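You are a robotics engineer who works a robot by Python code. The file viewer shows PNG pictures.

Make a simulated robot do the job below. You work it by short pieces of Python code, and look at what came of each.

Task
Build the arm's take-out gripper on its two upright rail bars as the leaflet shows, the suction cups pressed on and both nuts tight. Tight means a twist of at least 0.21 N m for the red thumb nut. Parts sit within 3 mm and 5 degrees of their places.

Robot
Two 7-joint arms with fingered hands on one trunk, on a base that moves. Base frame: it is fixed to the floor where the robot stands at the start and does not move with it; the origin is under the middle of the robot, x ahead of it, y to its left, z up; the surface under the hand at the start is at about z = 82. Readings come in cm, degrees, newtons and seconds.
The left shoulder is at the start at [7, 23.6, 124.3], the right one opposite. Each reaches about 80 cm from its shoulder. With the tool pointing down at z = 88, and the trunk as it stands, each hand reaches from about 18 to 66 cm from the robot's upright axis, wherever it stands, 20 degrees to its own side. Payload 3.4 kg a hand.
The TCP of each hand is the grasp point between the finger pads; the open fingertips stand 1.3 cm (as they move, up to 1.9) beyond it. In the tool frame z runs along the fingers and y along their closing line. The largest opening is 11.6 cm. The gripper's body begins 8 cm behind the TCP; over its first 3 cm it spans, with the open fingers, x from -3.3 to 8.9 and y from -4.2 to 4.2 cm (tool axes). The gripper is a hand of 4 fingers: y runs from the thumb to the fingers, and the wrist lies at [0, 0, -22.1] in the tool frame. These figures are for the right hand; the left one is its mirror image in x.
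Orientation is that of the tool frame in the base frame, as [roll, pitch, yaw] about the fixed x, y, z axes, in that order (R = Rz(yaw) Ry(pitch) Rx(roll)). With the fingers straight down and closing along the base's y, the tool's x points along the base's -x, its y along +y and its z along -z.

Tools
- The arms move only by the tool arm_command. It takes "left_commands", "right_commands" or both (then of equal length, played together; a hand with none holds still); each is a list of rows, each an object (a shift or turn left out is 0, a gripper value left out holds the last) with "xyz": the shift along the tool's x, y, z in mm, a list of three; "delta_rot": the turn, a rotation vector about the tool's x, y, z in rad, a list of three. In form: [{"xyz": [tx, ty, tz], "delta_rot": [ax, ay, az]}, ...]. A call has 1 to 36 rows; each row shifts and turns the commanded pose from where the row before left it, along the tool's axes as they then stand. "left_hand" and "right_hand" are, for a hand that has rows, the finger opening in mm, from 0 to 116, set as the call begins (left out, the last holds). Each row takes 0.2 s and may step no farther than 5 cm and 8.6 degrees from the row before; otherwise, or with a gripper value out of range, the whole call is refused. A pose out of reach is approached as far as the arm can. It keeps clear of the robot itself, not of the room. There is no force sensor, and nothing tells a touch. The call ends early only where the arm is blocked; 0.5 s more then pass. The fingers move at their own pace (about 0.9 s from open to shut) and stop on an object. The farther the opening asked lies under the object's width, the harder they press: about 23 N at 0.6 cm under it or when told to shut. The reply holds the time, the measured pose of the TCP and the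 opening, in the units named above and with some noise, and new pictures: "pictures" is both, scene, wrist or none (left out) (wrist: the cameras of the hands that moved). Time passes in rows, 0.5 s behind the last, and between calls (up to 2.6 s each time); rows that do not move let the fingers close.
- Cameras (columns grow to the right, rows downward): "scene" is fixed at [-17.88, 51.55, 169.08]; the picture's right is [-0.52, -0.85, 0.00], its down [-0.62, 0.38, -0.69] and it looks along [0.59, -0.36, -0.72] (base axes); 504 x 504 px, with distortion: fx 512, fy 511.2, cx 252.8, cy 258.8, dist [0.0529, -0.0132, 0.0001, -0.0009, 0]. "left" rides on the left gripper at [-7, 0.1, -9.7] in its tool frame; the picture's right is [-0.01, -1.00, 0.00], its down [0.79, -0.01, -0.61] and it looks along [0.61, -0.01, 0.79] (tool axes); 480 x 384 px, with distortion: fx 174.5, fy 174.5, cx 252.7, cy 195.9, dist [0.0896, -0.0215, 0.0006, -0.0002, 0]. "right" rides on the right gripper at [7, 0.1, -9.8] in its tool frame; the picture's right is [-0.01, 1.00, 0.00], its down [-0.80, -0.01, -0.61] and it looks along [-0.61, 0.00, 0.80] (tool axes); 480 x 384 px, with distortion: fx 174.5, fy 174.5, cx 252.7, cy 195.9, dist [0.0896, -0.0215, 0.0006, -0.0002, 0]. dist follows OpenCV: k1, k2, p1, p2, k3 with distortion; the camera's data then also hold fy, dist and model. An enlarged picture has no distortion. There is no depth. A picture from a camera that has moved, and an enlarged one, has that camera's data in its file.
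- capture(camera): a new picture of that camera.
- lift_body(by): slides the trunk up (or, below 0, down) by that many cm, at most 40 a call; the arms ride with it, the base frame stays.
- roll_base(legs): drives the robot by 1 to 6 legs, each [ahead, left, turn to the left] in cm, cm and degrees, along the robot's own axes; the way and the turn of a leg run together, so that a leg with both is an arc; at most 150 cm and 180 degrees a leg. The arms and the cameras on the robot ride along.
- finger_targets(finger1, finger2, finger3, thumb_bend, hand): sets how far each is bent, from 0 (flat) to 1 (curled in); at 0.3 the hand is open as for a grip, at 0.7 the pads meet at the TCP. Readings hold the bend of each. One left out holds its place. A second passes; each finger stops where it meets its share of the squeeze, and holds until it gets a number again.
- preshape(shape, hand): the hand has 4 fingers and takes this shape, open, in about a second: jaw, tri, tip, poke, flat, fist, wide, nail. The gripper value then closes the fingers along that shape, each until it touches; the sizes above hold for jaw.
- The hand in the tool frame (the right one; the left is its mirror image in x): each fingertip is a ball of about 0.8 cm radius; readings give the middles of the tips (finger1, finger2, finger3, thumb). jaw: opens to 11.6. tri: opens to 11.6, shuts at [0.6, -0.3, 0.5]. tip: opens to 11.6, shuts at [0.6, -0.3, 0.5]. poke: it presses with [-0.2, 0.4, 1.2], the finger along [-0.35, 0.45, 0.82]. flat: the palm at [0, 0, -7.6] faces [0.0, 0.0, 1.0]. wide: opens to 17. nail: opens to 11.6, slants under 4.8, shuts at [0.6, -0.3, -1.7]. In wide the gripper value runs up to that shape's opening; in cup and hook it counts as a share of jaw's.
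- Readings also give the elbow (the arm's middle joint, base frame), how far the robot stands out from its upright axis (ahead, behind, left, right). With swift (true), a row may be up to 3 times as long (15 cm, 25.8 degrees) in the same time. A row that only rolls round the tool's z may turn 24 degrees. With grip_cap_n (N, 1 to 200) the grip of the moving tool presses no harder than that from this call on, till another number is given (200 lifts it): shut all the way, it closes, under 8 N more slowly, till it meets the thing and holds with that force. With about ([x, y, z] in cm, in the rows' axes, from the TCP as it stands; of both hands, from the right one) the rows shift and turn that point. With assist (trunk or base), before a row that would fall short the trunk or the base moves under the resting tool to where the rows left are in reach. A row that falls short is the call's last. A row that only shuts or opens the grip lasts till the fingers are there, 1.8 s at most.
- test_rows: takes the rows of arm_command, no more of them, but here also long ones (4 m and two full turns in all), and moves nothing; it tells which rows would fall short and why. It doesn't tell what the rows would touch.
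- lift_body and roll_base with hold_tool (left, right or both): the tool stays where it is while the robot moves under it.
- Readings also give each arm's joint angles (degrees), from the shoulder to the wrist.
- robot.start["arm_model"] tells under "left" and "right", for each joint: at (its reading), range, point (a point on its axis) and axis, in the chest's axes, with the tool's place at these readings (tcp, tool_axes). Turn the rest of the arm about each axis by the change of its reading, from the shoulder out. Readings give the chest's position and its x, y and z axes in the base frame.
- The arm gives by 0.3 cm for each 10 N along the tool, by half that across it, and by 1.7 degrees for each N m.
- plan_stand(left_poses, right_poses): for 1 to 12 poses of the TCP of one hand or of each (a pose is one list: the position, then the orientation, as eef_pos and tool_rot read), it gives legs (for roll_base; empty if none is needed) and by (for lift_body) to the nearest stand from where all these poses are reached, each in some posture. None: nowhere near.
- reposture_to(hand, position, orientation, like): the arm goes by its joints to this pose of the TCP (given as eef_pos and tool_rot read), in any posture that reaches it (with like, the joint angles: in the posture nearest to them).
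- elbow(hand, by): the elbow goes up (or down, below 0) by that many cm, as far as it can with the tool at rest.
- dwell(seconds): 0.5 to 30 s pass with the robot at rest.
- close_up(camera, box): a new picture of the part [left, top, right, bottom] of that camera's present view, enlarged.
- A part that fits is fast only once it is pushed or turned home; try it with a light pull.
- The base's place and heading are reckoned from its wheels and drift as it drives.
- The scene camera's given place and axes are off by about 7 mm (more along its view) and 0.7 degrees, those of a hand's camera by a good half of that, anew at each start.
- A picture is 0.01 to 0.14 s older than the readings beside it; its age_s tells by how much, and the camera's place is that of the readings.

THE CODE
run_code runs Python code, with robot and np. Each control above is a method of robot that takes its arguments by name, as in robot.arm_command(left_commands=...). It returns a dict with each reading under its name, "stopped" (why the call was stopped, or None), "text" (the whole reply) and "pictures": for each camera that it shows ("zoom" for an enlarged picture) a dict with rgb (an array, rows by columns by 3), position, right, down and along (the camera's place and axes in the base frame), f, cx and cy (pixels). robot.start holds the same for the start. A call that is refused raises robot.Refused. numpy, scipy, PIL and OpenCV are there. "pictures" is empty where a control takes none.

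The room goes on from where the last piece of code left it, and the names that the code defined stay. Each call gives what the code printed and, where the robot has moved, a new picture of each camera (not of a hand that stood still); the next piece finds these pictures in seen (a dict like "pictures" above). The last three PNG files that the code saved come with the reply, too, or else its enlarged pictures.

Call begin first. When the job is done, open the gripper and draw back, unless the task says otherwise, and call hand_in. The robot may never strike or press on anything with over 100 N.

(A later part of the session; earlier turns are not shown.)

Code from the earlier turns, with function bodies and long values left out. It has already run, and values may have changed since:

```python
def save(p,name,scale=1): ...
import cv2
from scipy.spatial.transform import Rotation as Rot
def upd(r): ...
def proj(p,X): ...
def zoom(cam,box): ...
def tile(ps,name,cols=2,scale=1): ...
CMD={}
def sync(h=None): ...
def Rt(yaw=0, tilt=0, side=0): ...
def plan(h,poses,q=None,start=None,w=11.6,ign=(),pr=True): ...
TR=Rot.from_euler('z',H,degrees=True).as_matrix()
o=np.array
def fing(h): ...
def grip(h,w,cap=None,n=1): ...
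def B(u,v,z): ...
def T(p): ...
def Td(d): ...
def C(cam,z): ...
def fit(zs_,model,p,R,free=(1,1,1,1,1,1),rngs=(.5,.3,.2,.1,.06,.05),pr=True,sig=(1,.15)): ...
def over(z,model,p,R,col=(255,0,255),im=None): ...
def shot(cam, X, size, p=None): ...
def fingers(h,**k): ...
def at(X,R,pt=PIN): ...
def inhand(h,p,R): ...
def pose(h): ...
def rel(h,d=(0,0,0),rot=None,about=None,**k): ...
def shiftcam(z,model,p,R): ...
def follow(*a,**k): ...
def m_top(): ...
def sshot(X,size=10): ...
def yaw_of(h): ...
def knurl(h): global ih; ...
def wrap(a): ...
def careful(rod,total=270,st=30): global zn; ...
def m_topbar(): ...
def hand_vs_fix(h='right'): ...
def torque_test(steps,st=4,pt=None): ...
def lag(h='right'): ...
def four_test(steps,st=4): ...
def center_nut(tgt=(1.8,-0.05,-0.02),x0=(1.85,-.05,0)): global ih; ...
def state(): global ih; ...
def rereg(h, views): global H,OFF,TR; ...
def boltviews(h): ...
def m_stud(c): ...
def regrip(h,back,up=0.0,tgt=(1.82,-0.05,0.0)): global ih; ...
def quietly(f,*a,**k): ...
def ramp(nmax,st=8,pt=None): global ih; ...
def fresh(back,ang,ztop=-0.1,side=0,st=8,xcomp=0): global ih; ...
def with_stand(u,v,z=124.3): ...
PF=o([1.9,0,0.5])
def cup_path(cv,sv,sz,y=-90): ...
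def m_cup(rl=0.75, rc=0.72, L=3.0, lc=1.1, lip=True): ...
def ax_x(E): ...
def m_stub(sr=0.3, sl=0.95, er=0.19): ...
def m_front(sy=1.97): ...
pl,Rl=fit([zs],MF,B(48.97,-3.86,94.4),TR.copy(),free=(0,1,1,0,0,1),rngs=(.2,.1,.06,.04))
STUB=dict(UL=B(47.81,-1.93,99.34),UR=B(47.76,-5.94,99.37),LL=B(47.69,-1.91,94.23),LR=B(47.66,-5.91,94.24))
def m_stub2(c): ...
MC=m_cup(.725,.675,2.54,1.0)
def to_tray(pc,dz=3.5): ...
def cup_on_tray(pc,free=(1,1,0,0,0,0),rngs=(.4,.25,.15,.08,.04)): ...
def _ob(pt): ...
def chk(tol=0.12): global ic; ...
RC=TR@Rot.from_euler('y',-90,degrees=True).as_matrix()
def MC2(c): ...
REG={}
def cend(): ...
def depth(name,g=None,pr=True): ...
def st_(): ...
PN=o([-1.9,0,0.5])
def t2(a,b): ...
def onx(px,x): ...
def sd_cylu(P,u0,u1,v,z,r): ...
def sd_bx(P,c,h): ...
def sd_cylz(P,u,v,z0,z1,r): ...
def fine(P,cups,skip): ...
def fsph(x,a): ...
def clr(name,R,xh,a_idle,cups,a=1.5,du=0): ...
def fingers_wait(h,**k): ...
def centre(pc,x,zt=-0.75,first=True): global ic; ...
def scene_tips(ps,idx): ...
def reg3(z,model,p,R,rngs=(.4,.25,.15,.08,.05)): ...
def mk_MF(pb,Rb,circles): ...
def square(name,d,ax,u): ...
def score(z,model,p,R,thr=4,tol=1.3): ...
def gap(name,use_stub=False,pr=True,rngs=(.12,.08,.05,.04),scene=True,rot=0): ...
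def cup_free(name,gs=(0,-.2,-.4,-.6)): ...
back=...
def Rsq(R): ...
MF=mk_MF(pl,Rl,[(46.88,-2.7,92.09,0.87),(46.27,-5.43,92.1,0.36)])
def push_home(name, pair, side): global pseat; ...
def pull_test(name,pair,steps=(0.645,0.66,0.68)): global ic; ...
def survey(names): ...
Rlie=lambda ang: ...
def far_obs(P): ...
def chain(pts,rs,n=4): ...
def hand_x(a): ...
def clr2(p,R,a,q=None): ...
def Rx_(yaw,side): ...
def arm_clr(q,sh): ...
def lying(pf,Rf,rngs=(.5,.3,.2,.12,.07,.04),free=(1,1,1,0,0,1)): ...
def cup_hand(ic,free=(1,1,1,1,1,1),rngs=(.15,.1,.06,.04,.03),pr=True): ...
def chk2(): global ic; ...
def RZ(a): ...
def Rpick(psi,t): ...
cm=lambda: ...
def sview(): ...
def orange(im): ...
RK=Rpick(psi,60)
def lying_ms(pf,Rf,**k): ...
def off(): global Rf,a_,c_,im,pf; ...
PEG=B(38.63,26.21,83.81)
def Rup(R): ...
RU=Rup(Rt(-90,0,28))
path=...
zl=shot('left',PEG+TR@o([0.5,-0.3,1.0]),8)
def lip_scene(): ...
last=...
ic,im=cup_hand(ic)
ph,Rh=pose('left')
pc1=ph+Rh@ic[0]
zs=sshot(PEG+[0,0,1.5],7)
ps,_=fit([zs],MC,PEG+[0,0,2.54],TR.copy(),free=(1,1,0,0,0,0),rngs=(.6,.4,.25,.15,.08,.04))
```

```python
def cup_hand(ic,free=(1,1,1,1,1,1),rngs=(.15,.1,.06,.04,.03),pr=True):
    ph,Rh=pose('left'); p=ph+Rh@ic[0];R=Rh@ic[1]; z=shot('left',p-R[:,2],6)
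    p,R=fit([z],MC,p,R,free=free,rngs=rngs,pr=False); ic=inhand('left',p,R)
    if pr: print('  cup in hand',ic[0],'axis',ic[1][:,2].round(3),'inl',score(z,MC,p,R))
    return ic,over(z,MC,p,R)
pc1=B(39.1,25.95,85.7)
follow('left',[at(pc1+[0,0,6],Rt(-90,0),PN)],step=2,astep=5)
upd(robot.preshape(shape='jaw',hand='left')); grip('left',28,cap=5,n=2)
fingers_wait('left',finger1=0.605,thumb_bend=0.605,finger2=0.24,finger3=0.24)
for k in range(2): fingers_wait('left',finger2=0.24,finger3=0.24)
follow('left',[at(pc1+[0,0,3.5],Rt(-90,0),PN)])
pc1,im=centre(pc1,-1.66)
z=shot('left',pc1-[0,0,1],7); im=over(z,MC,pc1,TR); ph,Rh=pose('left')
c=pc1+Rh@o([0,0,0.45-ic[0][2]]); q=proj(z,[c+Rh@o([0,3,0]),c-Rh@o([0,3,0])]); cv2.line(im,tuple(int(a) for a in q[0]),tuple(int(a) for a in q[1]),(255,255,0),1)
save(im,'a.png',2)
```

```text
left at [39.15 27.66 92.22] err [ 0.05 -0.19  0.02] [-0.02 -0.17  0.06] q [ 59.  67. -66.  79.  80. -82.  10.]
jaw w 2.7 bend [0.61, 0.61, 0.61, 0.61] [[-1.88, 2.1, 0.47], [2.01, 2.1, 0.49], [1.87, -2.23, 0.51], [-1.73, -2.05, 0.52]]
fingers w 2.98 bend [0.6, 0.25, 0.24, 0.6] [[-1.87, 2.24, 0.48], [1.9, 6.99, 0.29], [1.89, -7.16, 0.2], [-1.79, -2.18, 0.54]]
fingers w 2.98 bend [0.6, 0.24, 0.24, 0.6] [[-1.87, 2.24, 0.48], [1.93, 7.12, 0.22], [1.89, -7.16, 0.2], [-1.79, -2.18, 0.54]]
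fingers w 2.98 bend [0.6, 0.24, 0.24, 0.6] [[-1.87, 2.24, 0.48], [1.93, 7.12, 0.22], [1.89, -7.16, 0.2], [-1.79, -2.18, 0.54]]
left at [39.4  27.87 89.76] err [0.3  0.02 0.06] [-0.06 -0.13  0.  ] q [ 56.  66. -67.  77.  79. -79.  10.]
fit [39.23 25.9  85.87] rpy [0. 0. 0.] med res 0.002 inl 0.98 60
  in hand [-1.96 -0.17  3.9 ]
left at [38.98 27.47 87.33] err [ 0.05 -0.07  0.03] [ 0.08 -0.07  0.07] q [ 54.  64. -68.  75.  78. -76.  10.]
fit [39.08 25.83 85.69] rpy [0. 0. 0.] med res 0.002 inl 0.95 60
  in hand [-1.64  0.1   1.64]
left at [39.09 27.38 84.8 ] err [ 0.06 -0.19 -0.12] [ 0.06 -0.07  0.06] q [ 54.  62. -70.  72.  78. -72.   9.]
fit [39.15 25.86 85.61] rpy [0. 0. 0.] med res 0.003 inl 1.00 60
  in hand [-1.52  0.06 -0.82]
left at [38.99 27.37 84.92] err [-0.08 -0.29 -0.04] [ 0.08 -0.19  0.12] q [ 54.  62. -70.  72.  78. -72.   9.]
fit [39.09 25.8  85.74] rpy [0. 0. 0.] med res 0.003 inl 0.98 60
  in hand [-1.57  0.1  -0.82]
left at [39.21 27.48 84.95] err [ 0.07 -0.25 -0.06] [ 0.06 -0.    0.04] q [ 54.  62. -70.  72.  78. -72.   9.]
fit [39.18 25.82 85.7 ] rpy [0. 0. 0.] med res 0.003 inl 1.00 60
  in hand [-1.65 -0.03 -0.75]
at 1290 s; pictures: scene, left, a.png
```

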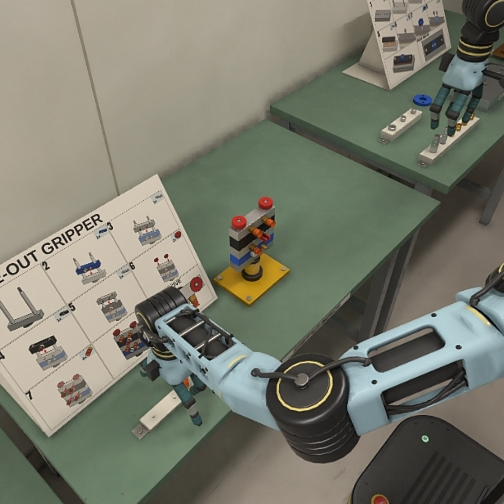

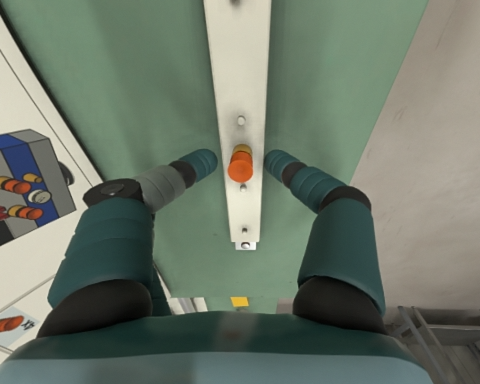

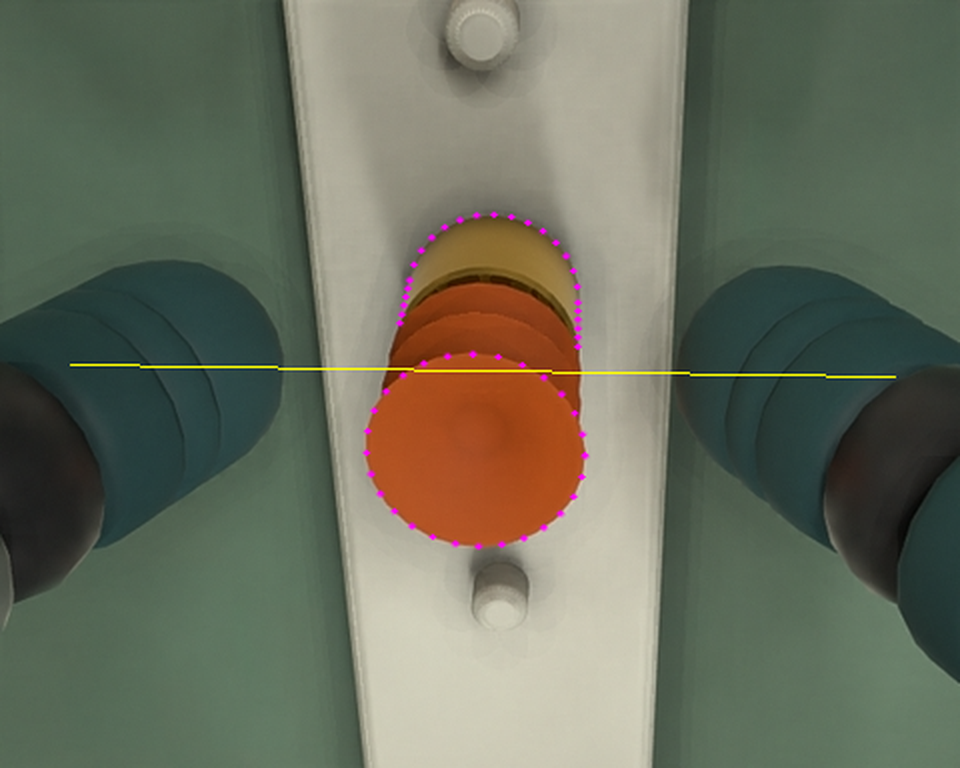

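```python
out=[]
for b in (0.62,0.635,0.645,0.655,0.665,0.68):
    quietly(fingers,'left',finger1=b,thumb_bend=b); upd(robot.dwell(seconds=0.5)); fing('left'); ic,im=cup_hand(ic); out.append(im)
    if abs(ic[1][1,2])>0.08: raise RuntimeError('tilted')
rel('left',(0,0,0.3),step=0.15); im=chk(0.2); out.append(im)
upd(robot.dwell(seconds=6)); im=chk(); out.append(im); fing('left')
tile(out[-4:],'a.png',2)
```

```text
fingers w 2.46 bend [0.62, 0.24, 0.24, 0.62] [[-1.94, 2.03, 0.5], [1.93, 7.12, 0.22], [1.89, -7.16, 0.2], [-1.81, -2.0, 0.51]]
  cup in hand [-1.69 -0.06 -0.76] axis [-0.  0. -1.] inl 52
fingers w 2.17 bend [0.63, 0.24, 0.24, 0.63] [[-1.92, 1.79, 0.41], [1.93, 7.12, 0.22], [1.89, -7.16, 0.2], [-1.84, -1.84, 0.46]]
  cup in hand [-1.69 -0.06 -0.76] axis [-0.  0. -1.] inl 51
fingers w 1.87 bend [0.64, 0.24, 0.24, 0.64] [[-1.88, 1.68, 0.38], [1.93, 7.12, 0.22], [1.89, -7.16, 0.2], [-1.83, -1.7, 0.51]]
  cup in hand [-1.69 -0.06 -0.76] axis [-0.    0.01 -1.  ] inl 52
fingers w 1.57 bend [0.65, 0.24, 0.24, 0.65] [[-1.89, 1.58, 0.4], [1.93, 7.12, 0.22], [1.89, -7.16, 0.2], [-1.84, -1.58, 0.54]]
  cup in hand [-1.7  -0.05 -0.77] axis [-0.    0.01 -1.  ] inl 51
fingers w 1.33 bend [0.66, 0.24, 0.24, 0.66] [[-1.9, 1.29, 0.52], [1.93, 7.12, 0.22], [1.89, -7.16, 0.2], [-1.83, -1.54, 0.5]]
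  cup in hand [-1.7  -0.03 -0.79] axis [-0.    0.05 -1.  ] inl 50
fingers w 1.14 bend [0.65, 0.24, 0.24, 0.69] [[-1.9, 1.56, 0.62], [1.93, 7.12, 0.22], [1.89, -7.16, 0.2], [-2.03, -1.09, 0.49]]
  cup in hand [-2.21  0.01 -1.76] axis [-0.05  0.07 -1.  ] inl 18
left at [39.13 27.42 85.14] err [-0.01 -0.31 -0.17] [ 0.08 -0.16  0.  ] q [ 54.  62. -70.  72.  78. -73.   9.]
  cup in hand [-2.43  0.13 -2.18] axis [-0.05  0.07 -1.  ] inl 22
Traceback (most recent call last):
  File "code191", line 6, in <module>
    rel('left',(0,0,0.3),step=0.15); im=chk(0.2); out.append(im)
                                        ~~~^^^^^
  File "code126", line 6, in chk
    save(im,'a.png',2); raise RuntimeError('cup moved in hand')
                        ^^^^^^^^^^^^^^^^^^^^^^^^^^^^^^^^^^^^^^^
RuntimeError: cup moved in hand
at 1300 s; pictures: scene, left, a.png
```

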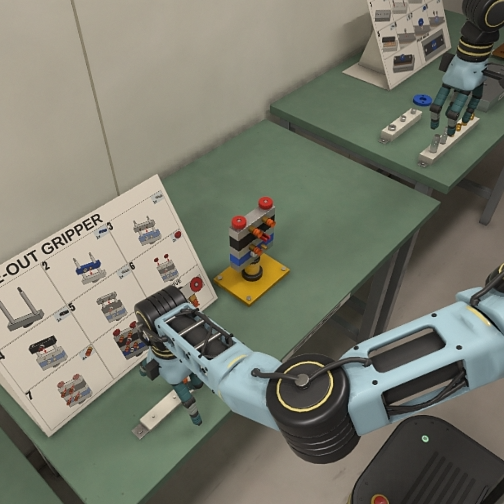

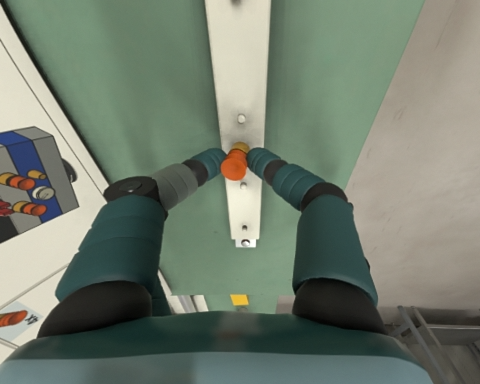

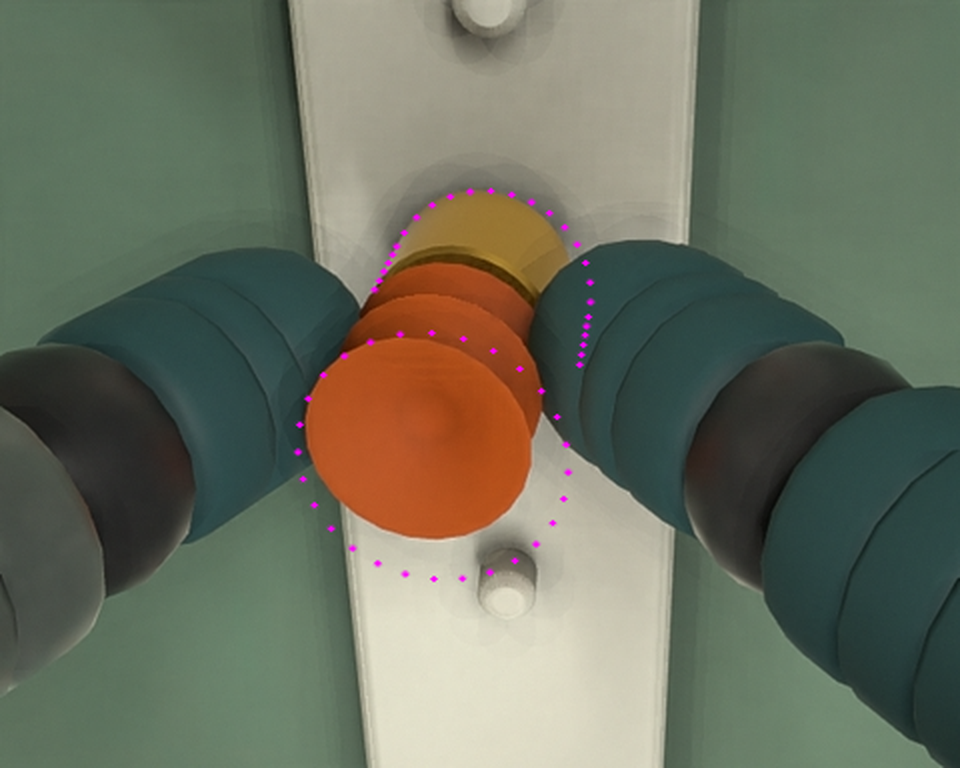

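```python
rel('left',(0,0,-0.25),step=0.15)
fingers_wait('left',finger1=0.62,thumb_bend=0.62)
ic,pc1,im=cup_on_tray(pc1,free=(1,1,1,0,0,0))
pc1,im=centre(pc1,-1.66,first=False)
out=[im]
for f1,tb in ((0.635,0.635),(0.645,0.645),(0.655,0.655),(0.665,0.665)):
    quietly(fingers,'left',finger1=f1,thumb_bend=tb); upd(robot.dwell(seconds=0.5)); fing('left'); ic,im=cup_hand(ic)
out.append(im)
quietly(fingers,'left',finger1=0.68,thumb_bend=0.668); upd(robot.dwell(seconds=0.5)); fing('left'); ic,im=cup_hand(ic); out.append(im)
tile(out,'a.png',2)
```

```text
left at [39.2  27.54 84.95] err [ 0.06 -0.18 -0.11] [-0.   -0.11  0.07] q [ 54.  62. -70.  72.  78. -73.   9.]
fingers w 2.54 bend [0.61, 0.24, 0.24, 0.62] [[-1.89, 2.06, 0.59], [1.93, 7.12, 0.22], [1.89, -7.16, 0.2], [-1.94, -1.97, 0.54]]
fit [39.28 25.77 85.6 ] rpy [0. 0. 0.] med res 0.002 inl 0.98 60
  in hand [-1.74  0.05 -0.7 ]
fit [39.28 25.77 85.6 ] rpy [0. 0. 0.] med res 0.002 inl 1.00 59
  in hand [-1.74  0.05 -0.7 ]
left at [39.15 27.42 85.01] err [-0.03 -0.25 -0.02] [-0.03 -0.14  0.14] q [ 54.  62. -70.  71.  78. -72.   9.]
fit [39.18 25.69 85.74] rpy [0. 0. 0.] med res 0.002 inl 1.00 60
  in hand [-1.73  0.03 -0.73]
left at [39.15 27.41 84.99] err [-0.04 -0.21 -0.03] [-0.02 -0.13  0.14] q [ 54.  62. -70.  71.  78. -72.   9.]
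fit [39.17 25.69 85.76] rpy [0. 0. 0.] med res 0.002 inl 1.00 59
  in hand [-1.72  0.02 -0.77]
fingers w 2.26 bend [0.62, 0.24, 0.24, 0.63] [[-1.84, 1.97, 0.47], [1.93, 7.12, 0.22], [1.89, -7.16, 0.2], [-1.88, -1.77, 0.52]]
  cup in hand [-1.67 -0.03 -0.74] axis [-0.  0. -1.] inl 51
fingers w 1.88 bend [0.64, 0.24, 0.24, 0.64] [[-1.92, 1.78, 0.52], [1.93, 7.12, 0.22], [1.89, -7.16, 0.2], [-1.92, -1.64, 0.57]]
  cup in hand [-1.68 -0.03 -0.75] axis [-0.  0. -1.] inl 52
fingers w 1.56 bend [0.65, 0.24, 0.24, 0.64] [[-1.94, 1.51, 0.5], [1.93, 7.12, 0.22], [1.89, -7.16, 0.2], [-1.81, -1.68, 0.59]]
  cup in hand [-1.68 -0.03 -0.75] axis [-0.    0.01 -1.  ] inl 52
fingers w 1.37 bend [0.67, 0.24, 0.24, 0.64] [[-1.86, 1.26, 0.39], [1.93, 7.12, 0.22], [1.89, -7.16, 0.2], [-1.84, -1.5, 0.46]]
  cup in hand [-1.7 -0.1 -0.8] axis [ 0.01  0.   -1.  ] inl 49
fingers w 1.18 bend [0.66, 0.24, 0.24, 0.67] [[-1.88, 1.42, 0.48], [1.93, 7.12, 0.22], [1.89, -7.16, 0.2], [-1.91, -1.29, 0.44]]
  cup in hand [-1.68  0.05 -0.73] axis [-0.    0.02 -1.  ] inl 47
at 1310 s; pictures: scene, a.png
```

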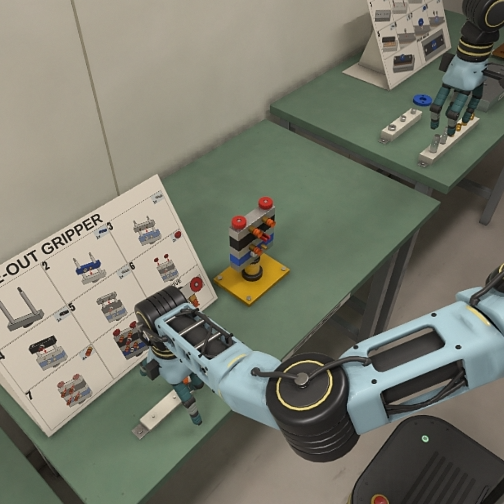

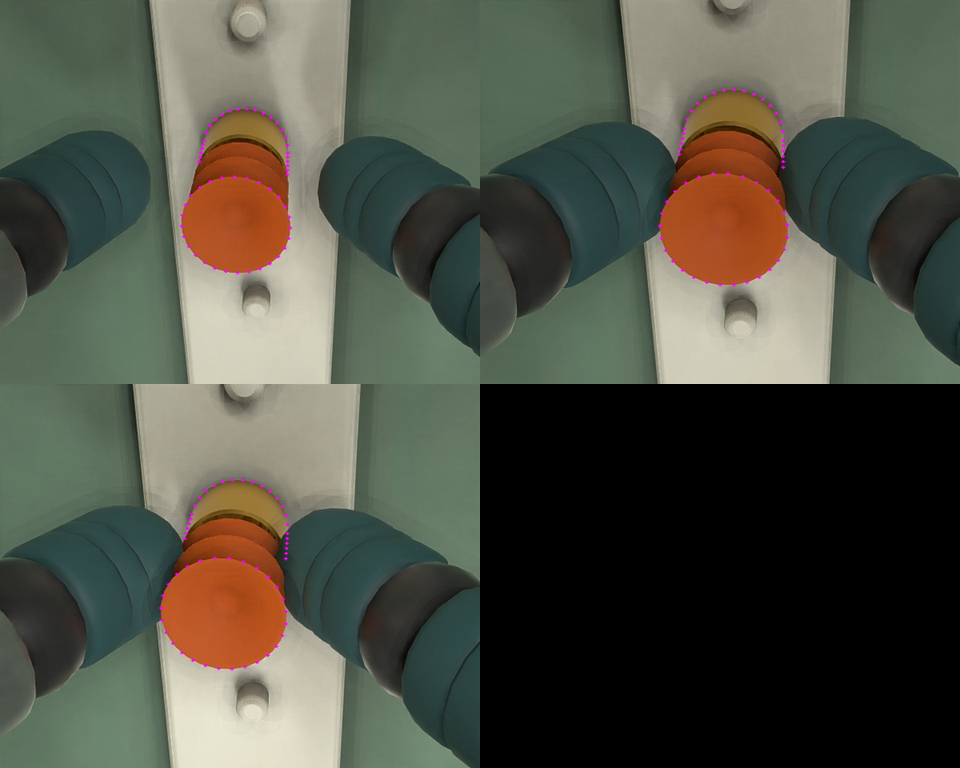

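```python
rel('left',(0,0,0.3),step=0.15); chk(0.2)
upd(robot.dwell(seconds=6)); chk(); fing('left')
rel('left',(0,0,3.5),step=0.6); chk()
RLR=Rt(-154,90)
for P_ in back[:4]+[at(B(39,-2,96),Rt(-150,90),PN),at(B(39.5,-5.9,94.3),RLR,PN)]:
    follow('left',[P_],step=1.2,astep=3); im=chk()
sync('right')
pr_=[(B(42,-38,110),Rt(0,0,35)),(B(50,-26,100),Rt(0,0,70)),(B(53,-18.5,95),Rt(0,0,78))]
plan('right',pr_,w=4.5)
```

```text
left at [39.13 27.49 85.29] err [-0.07 -0.13 -0.03] [ 0.06 -0.19  0.15] q [ 54.  62. -70.  72.  78. -73.   9.]
  cup in hand [-1.67  0.09 -0.71] axis [ 0.    0.04 -1.  ] inl 48
  cup in hand [-1.67  0.09 -0.7 ] axis [ 0.    0.04 -1.  ] inl 46
fingers w 1.19 bend [0.66, 0.24, 0.24, 0.67] [[-1.85, 1.36, 0.61], [1.93, 7.12, 0.22], [1.89, -7.16, 0.2], [-1.91, -1.29, 0.44]]
left at [39.13 27.46 88.64] err [-0.07 -0.17 -0.18] [ 0.12 -0.2   0.08] q [ 56.  65. -68.  76.  79. -77.  10.]
  cup in hand [-1.68  0.09 -0.71] axis [ 0.01  0.04 -1.  ] inl 48
left at [38.72 25.89 94.36] err [ 0.02 -0.01 -0.14] [ 0.22 -0.11  0.09] q [ 60.  69. -66.  85.  80. -85.  15.]
  cup in hand [-1.67  0.1  -0.7 ] axis [ 0.01  0.04 -1.  ] inl 47
left at [38.7  15.79 96.51] err [ 0.08 -0.11  0.02] [-0.08  0.05  0.08] q [ 60.  70. -67. 106.  73. -80.  36.]
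  cup in hand [-1.68  0.1  -0.72] axis [ 0.01  0.04 -1.  ] inl 47
left at [38.51 10.76 97.36] err [ 0.03 -0.11 -0.24] [-0.15  0.04  0.4 ] q [ 52.  78. -70. 129.  43. -62.  51.]
  cup in hand [-1.67  0.09 -0.71] axis [ 0.01  0.04 -1.  ] inl 46
left at [38.53  4.4  98.1 ] err [ 0.12 -0.16 -0.1 ] [-0.09  0.    0.39] q [ 37.  68. -80. 134. -26. -66.  63.]
  cup in hand [-1.66  0.09 -0.7 ] axis [ 0.01  0.03 -1.  ] inl 50
left at [38.67 -0.92 97.56] err [ 0.17  0.13 -0.08] [ 0.07 -0.33  0.35] q [ 36.  52. -91. 119. -57. -78.  50.]
  cup in hand [-1.66  0.09 -0.69] axis [ 0.02  0.03 -1.  ] inl 47
left at [39.25 -5.24 95.91] err [ 0.25 -0.17 -0.1 ] [-0.03 -0.13  0.59] q [ 36.  42. -92. 112. -56. -81.  44.]
  cup in hand [-1.66  0.09 -0.69] axis [ 0.02  0.03 -1.  ] inl 47
[ 42. -38. 110.] err 0.00 (np.float64(24.8), 'table') [ 79.  56. -69.  86. 113. -84. -60.] elbow [ 14. -62. 123.]
[ 50. -26. 100.] err 0.00 (np.float64(13.9), 'table') [ 61.  24. -60.  41. 132. -76. -95.] elbow [ 20. -50. 114.]
[ 53.  -18.5  95. ] err 2.88 (np.float64(7.1), 'fixture') [  62.    4.  -57.   11.  135.  -77. -110.] elbow [ 22. -41. 114.]
at 1333 s; pictures: scene, left, 4474_zoom.png, 4480_zoom.png, 4486_zoom.png
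```

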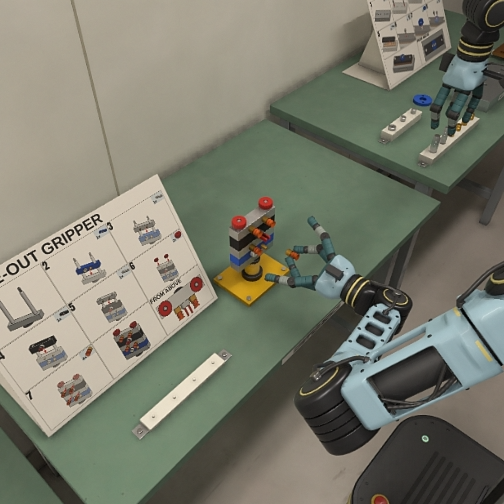

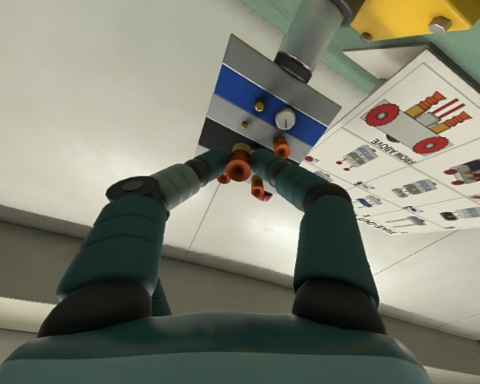

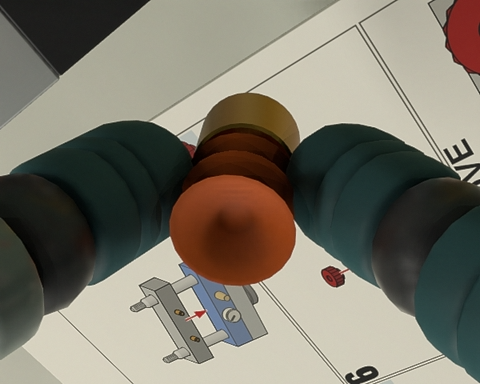

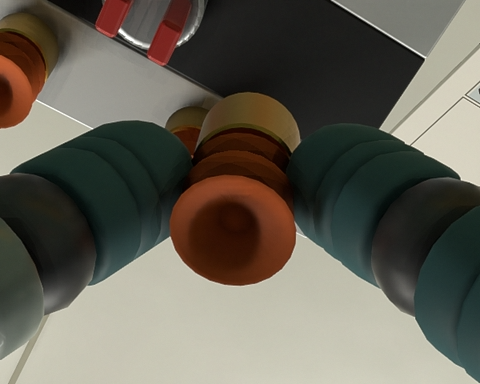

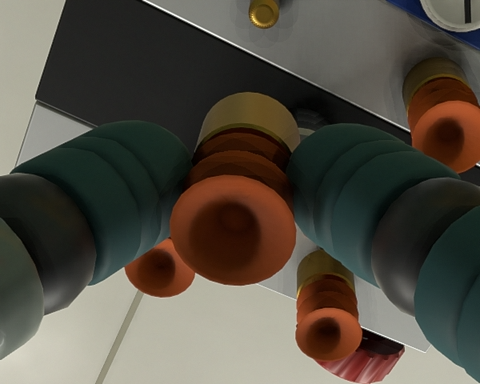

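```python
pr_=[(B(42,-38,110),Rt(0,0,35)),(B(47,-26,100),Rt(0,0,70)),(B(49,-20,94.5),RZ(-4)@Rt(0,0,78))]
plan('right',pr_,w=4.5); follow('right',pr_)
Rq=Rsq(RLR)
X=STUB['LR']+TR@o([-3.8-2.54+0.1,0.1,0.2])
follow('left',[(X-Rq@ic[0],Rq)],step=1,astep=2); chk()
zr=shot('right',STUB['LR']+TR@o([-2.5,0,0]),10); zl=shot('left',STUB['LR']+TR@o([-1.2,0,0]),12)
save(over(zr,m_stub2,STUB['LR'],TR),'a.png',2); save(over(zl,m_stub2,STUB['LR'],TR),'b.png',2)
```

```text
[ 42. -38. 110.] err 0.00 (np.float64(24.8), 'table') [ 79.  56. -69.  86. 113. -84. -60.] elbow [ 14. -62. 123.]
[ 47. -26. 100.] err 0.00 (np.float64(13.9), 'table') [ 56.  33. -61.  58. 133. -70. -91.] elbow [ 18. -54. 113.]
[ 49.  -20.   94.5] err 0.00 (np.float64(8.2), 'table') [  53.   16.  -57.   35.  137.  -69. -105.] elbow [ 19. -46. 110.]
right at [ 48.97 -19.93  94.42] err [-0.03  0.07 -0.08] [0.04 0.33 0.05] q [  53.   17.  -58.   37.  138.  -68. -104.]
left at [42.27 -4.97 95.79] err [ 0.18  0.06 -0.12] [-0.01 -0.18  0.29] q [ 38.  41. -91. 107. -57. -76.  47.]
  cup in hand [-1.66  0.09 -0.7 ] axis [ 0.01  0.03 -1.  ] inl 46
at 1338 s; pictures: scene, right, left, a.png, b.png
```

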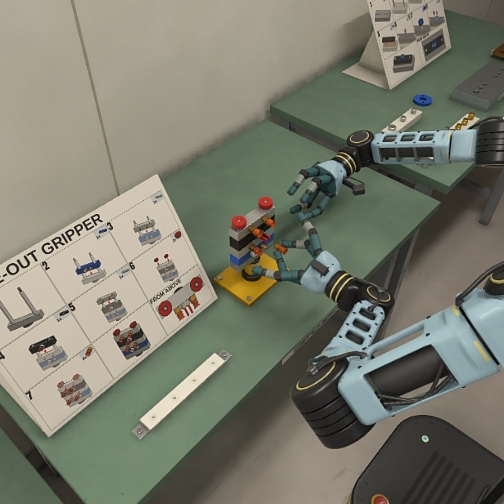

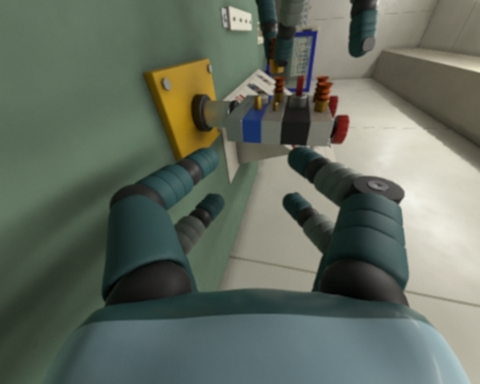

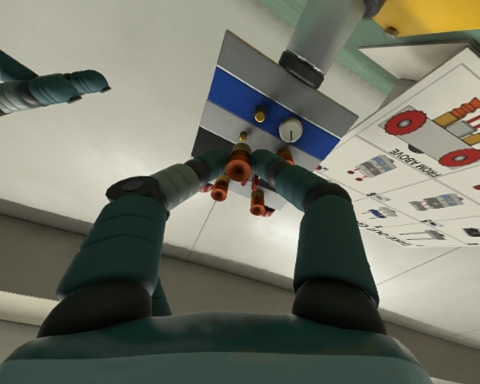

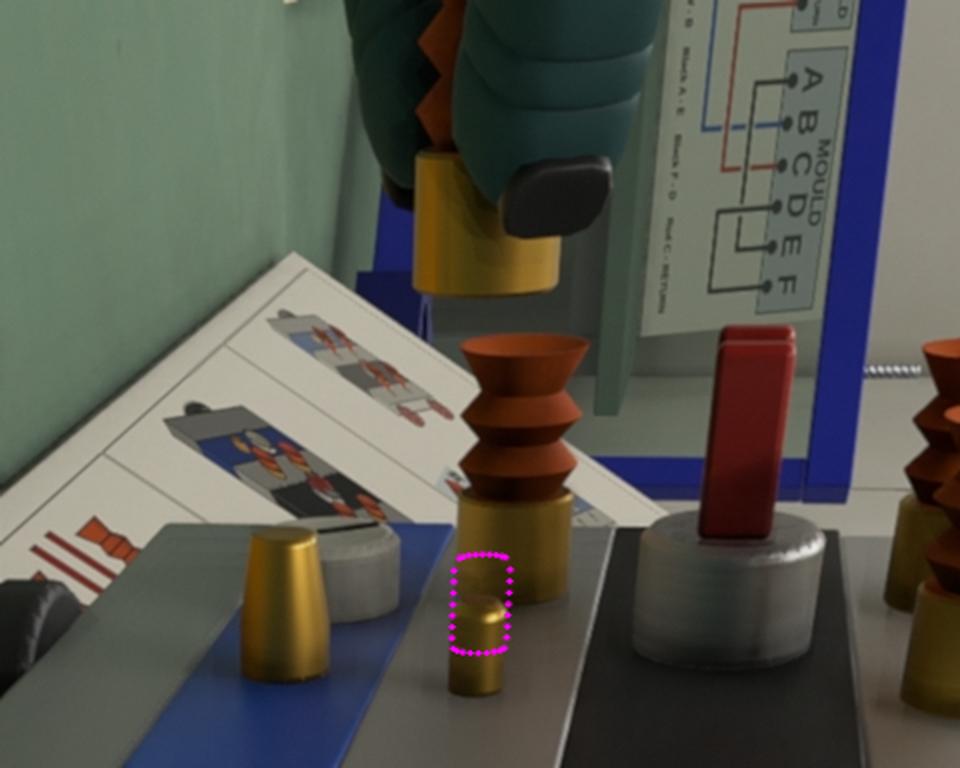

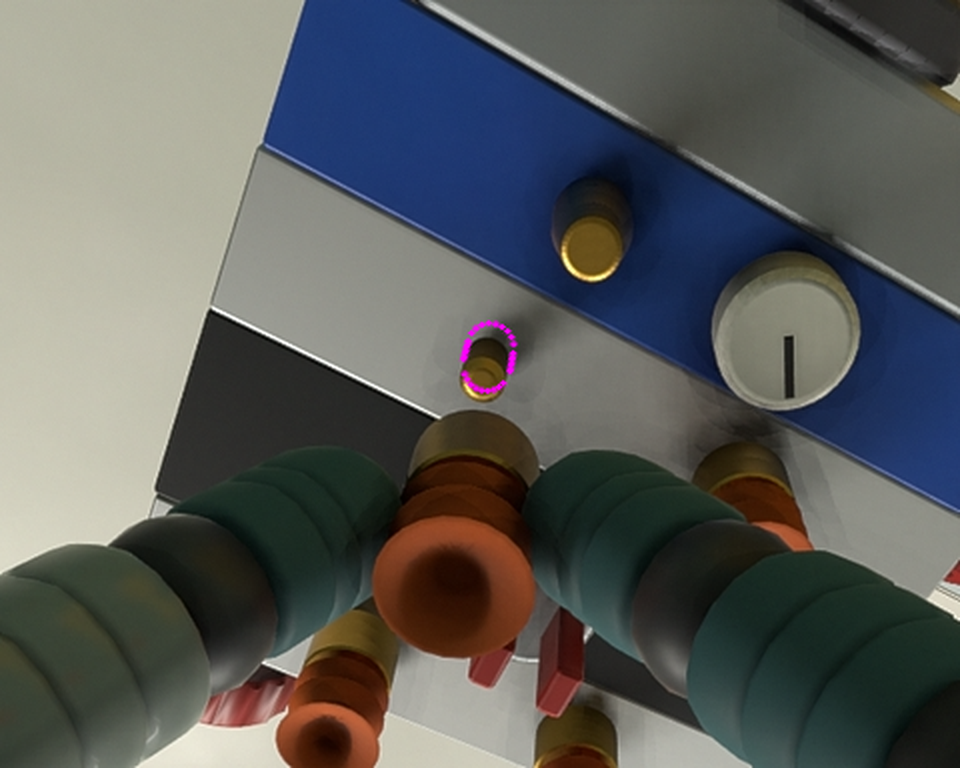

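```python
st=STUB['LR']
pc_=C('right',robot.capture(camera='right')['pictures']['right']); c0=proj(pc_,st+TR@o([-1.6,0,0]))[0]; RBOX=[float(c0[0]-36),float(c0[1]-28.8),float(c0[0]+36),float(c0[1]+28.8)]
def rview():
    z=C('right',zoom('right',RBOX)); 
    if 'z0' in RV: z2=dict(RV['z0']); z2['rgb']=z['rgb']; z2.pop('_g',None); return z2
    return z
RV={}
z=rview(); z['position']=z['position']+TR@o([-0.42,0,0.03]); z=shiftcam(z,m_stub2,st,TR); z=shiftcam(z,m_stub2,st,TR); RV['z0']=z
def gapR(use_stub=False,rngs=(.12,.08,.05,.04)):
    name='LR'; pb,Rb=pl,Rl
    ph,Rh=pose('left'); p=ph+Rh@ic[0];R=Rh@ic[1]
    zl=shot('left',st+TR@o([-1.2,0,0]),12); zl0=zl
    if use_stub:
        zl=reg3(zl,MF,pb,Rb); zl=quietly(shiftcam,zl,m_stub2,st,TR)
        REG[name]=fit([zl],MF,pb,Rb,free=(1,1,1,0,0,0),rngs=(.15,.1,.06,.04),pr=False,sig=(1,.1))[0]
    else: zl=reg3(zl,MF,REG[name],Rb)
    p=p+zl['position']-zl0['position']; p_left=p.copy()
    zs=rview(); v=p-zl['position']; v/=np.linalg.norm(v); best=None
    for s in (0,.15,-.15,.3,-.3,.45,-.45,.6):
        p1,R1=fit([zl,zs],MC2,p+s*v,R,free=(1,1,1,0,0,0),rngs=rngs,pr=False); sc=score(zs,MC2,p1,R1,thr=3)
        if best is None or sc>best[0]: best=(sc,p1,R1)
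    sc,p,R=best; e=p-R[:,2]*2.54; d=Td(e-st); ax=-Td(R[:,2])
    print('collar end',d.round(2),'inl',sc,'yaw %.1f up %.1f'%(np.degrees(ax[1]),np.degrees(ax[2])),'| hand only',Td(p_left-Rh@ic[1][:,2]*2.54-st).round(2),'reg',Td(zl['position']-zl0['position']).round(2))
    a=over(zl,MC2,p,R,im=over(zl,m_stub2,st,TR,col=(0,255,255),im=over(zl,MF,REG[name],Rb,col=(0,255,0)))); b=over(zs,MC2,p,R,im=over(zs,m_stub2,st,TR,col=(0,255,255)))
    return d,ax,p,R,(a,b)
MF=mk_MF(pl,Rl,[(46.27,-5.43,92.1,0.36)])
d,ax,p_,R_,ims=gapR(True)
save(ims[0],'a.png',2); save(ims[1],'b.png',2)
```

```text
scene shift [-0.03  0.01 -0.01]
  scene shift [-0.  0. -0.]
collar end [-3.74  0.09 -0.15] inl 13 yaw -0.2 up 0.3 | hand only [-3.79  0.09 -0.18] reg [-0.27 -0.06 -0.27]
at 1338 s; pictures: a.png, b.png
```

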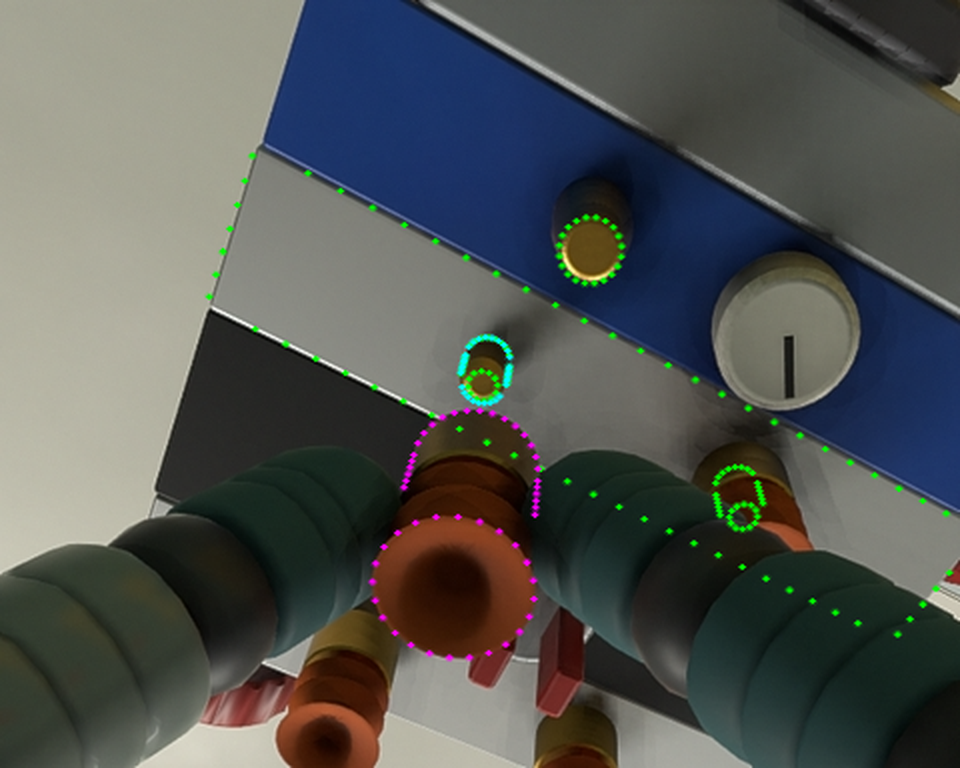

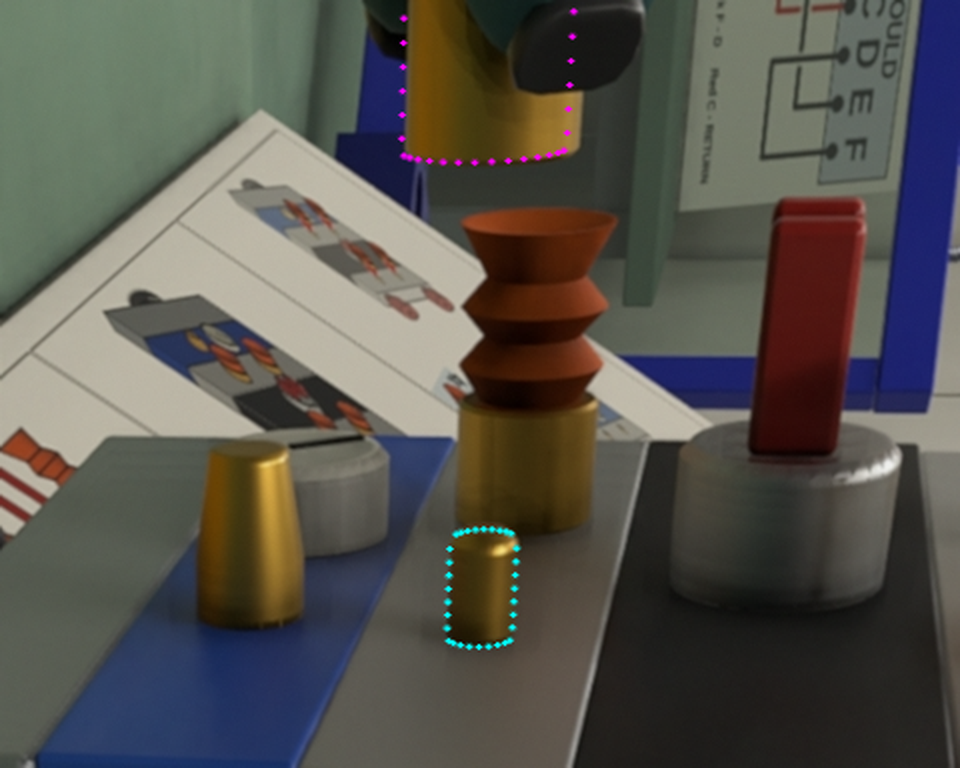

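```python
for u in (-2.8,-2.0,-1.5,-1.2):
    rel('left',(u-d[0],-0.8*d[1],-0.7*d[2]),step=0.25); d,ax,p_,R_,ims=gapR()
chk()
save(ims[0],'a.png',2); save(ims[1],'b.png',2)
```

```text
left at [43.16 -5.15 95.9 ] err [ 0.13 -0.05 -0.11] [ 0.03 -0.16  0.28] q [ 39.  40. -90. 106. -56. -75.  47.]
collar end [-2.87 -0.07 -0.07] inl 18 yaw -0.2 up 0.3 | hand only [-2.98 -0.08 -0.13] reg [-0.34 -0.04 -0.33]
left at [44.05 -5.23 95.88] err [ 0.14 -0.19 -0.18] [-0.05 -0.14  0.32] q [ 39.  40. -90. 104. -56. -74.  47.]
collar end [-1.91 -0.16  0.05] inl 22 yaw -0.2 up 0.3 | hand only [-2.03 -0.17 -0.01] reg [-0.28 -0.05 -0.19]
left at [44.39 -5.17 95.96] err [ 0.08 -0.26 -0.07] [-0.   -0.33  0.37] q [ 40.  40. -90. 104. -56. -73.  47.]
collar end [-1.52 -0.07  0.  ] inl 21 yaw -0.1 up 0.5 | hand only [-1.63 -0.08 -0.06] reg [-0.24 -0.02 -0.32]
left at [44.66 -5.01 96.03] err [ 0.02 -0.14 -0.  ] [ 0.1  -0.24  0.29] q [ 40.  40. -89. 103. -55. -72.  47.]
collar end [-1.23  0.02  0.08] inl 22 yaw -0.2 up 0.4 | hand only [-1.35  0.01  0.01] reg [-0.22 -0.09 -0.31]
  cup in hand [-1.67  0.08 -0.72] axis [ 0.01  0.03 -1.  ] inl 47
at 1342 s; pictures: scene, left, a.png, b.png
```

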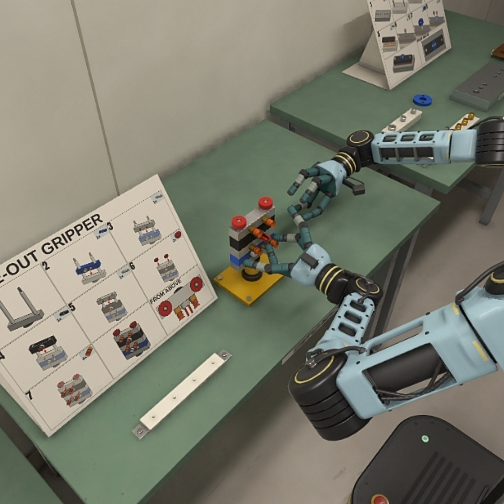

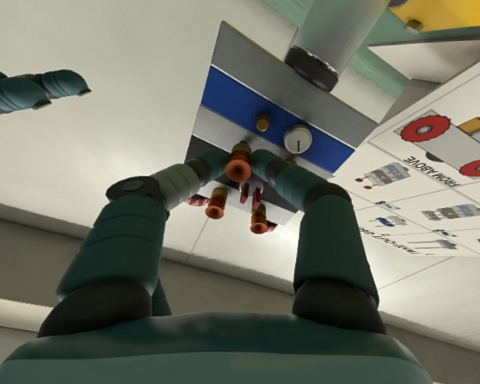

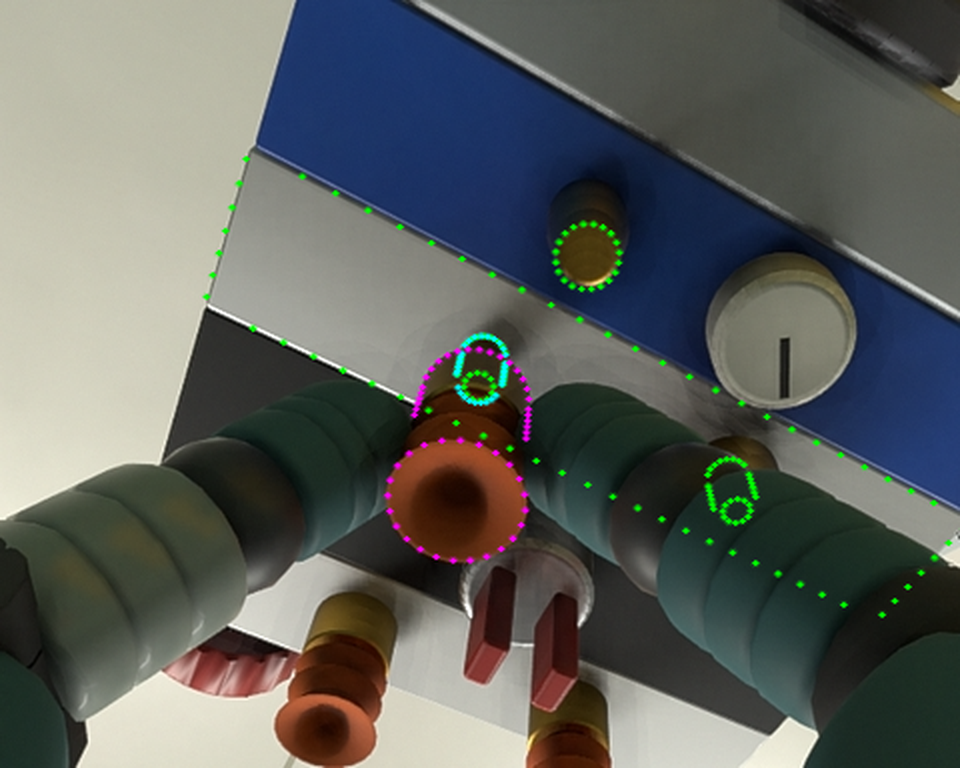

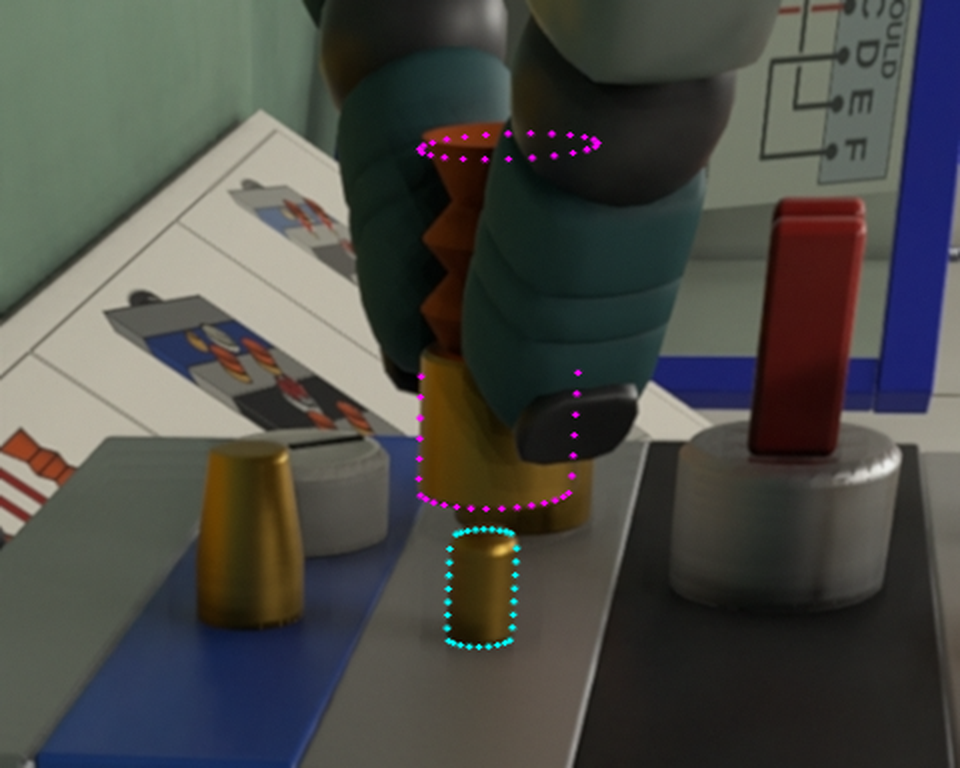

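```python
depth_scene=depth
def depthR(name='LR',g=None,pr=True):
    zs=rview(); best=None
    for g0 in ([g] if g is not None else (0,-.2,-.4,-.6,-.8,-1)):
        p,R=fit([zs],MC2,st+TR@o([g0-2.54,0,0]),RC,free=(1,0,1,0,0,0),rngs=(.12,.08,.05,.04),pr=False); sc=score(zs,MC2,p,R,thr=3)
        if best is None or sc>best[0]: best=(sc,p,R)
    sc,p,R=best; d=Td(p-st)+[2.54,0,0]
    if pr: print('LR side view: collar end',d.round(2),'inliers',sc)
    return d,over(zs,MC2,p,R)
rel('left',(0.15,-0.01,-0.08),step=0.1); d,ax,p_,R_,ims=gapR()
if max(abs(d[1]),abs(d[2]))>0.07:
    rel('left',(0,-0.8*d[1],-0.8*d[2]),step=0.1); d,ax,p_,R_,ims=gapR()
out=[]
for k in range(7):
    rel('left',(0.2,0,0),step=0.1); chk(0.35); d,im=depthR(); out.append(im)
    if d[0]>-0.12 or abs(ic[1][0,2])>0.15: break
tile(out[-4:],'a.png',2)
```

```text
left at [45.03 -5.06 96.02] err [ 0.25 -0.19  0.07] [-0.04 -0.29  0.35] q [ 40.  40. -89. 103. -55. -72.  48.]
collar end [-1.02  0.07  0.05] inl 23 yaw -0.1 up 0.4 | hand only [-1.17  0.06 -0.02] reg [-0.4   0.   -0.33]
left at [45.12 -5.12 95.81] err [ 0.13 -0.24 -0.14] [-0.05 -0.28  0.4 ] q [ 40.  40. -89. 102. -55. -72.  48.]
  cup in hand [-1.67  0.07 -0.75] axis [ 0.02  0.01 -1.  ] inl 48
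LR side view: collar end [-0.92  0.   -0.01] inliers 19
left at [45.34 -4.96 96.06] err [ 0.15 -0.09  0.11] [ 0.03 -0.22  0.31] q [ 40.  39. -89. 102. -55. -72.  48.]
  cup in hand [-1.61  0.07 -0.73] axis [ 0.08  0.01 -1.  ] inl 50
LR side view: collar end [-0.56 -0.   -0.01] inliers 19
left at [45.54 -4.92 95.81] err [ 0.16 -0.04 -0.14] [-0.12 -0.23  0.28] q [ 40.  39. -89. 101. -55. -71.  48.]
  cup in hand [-1.66  0.07 -0.74] axis [ 0.03 -0.02 -1.  ] inl 49
LR side view: collar end [-0.39 -0.   -0.06] inliers 22
left at [45.91 -5.09 95.98] err [ 0.32 -0.22  0.03] [-0.04 -0.15  0.31] q [ 40.  39. -89. 101. -55. -71.  48.]
  cup in hand [-1.62  0.08 -0.73] axis [ 0.06 -0.01 -1.  ] inl 49
LR side view: collar end [-0.16  0.   -0.04] inliers 19
left at [45.94 -4.94 95.99] err [ 0.15 -0.06  0.04] [-0.08 -0.1   0.31] q [ 40.  39. -89. 101. -55. -71.  48.]
  cup in hand [-1.64  0.1  -0.78] axis [ 0.07  0.02 -1.  ] inl 49
LR side view: collar end [-0.04 -0.    0.  ] inliers 18
at 1348 s; pictures: scene, left, a.png
```

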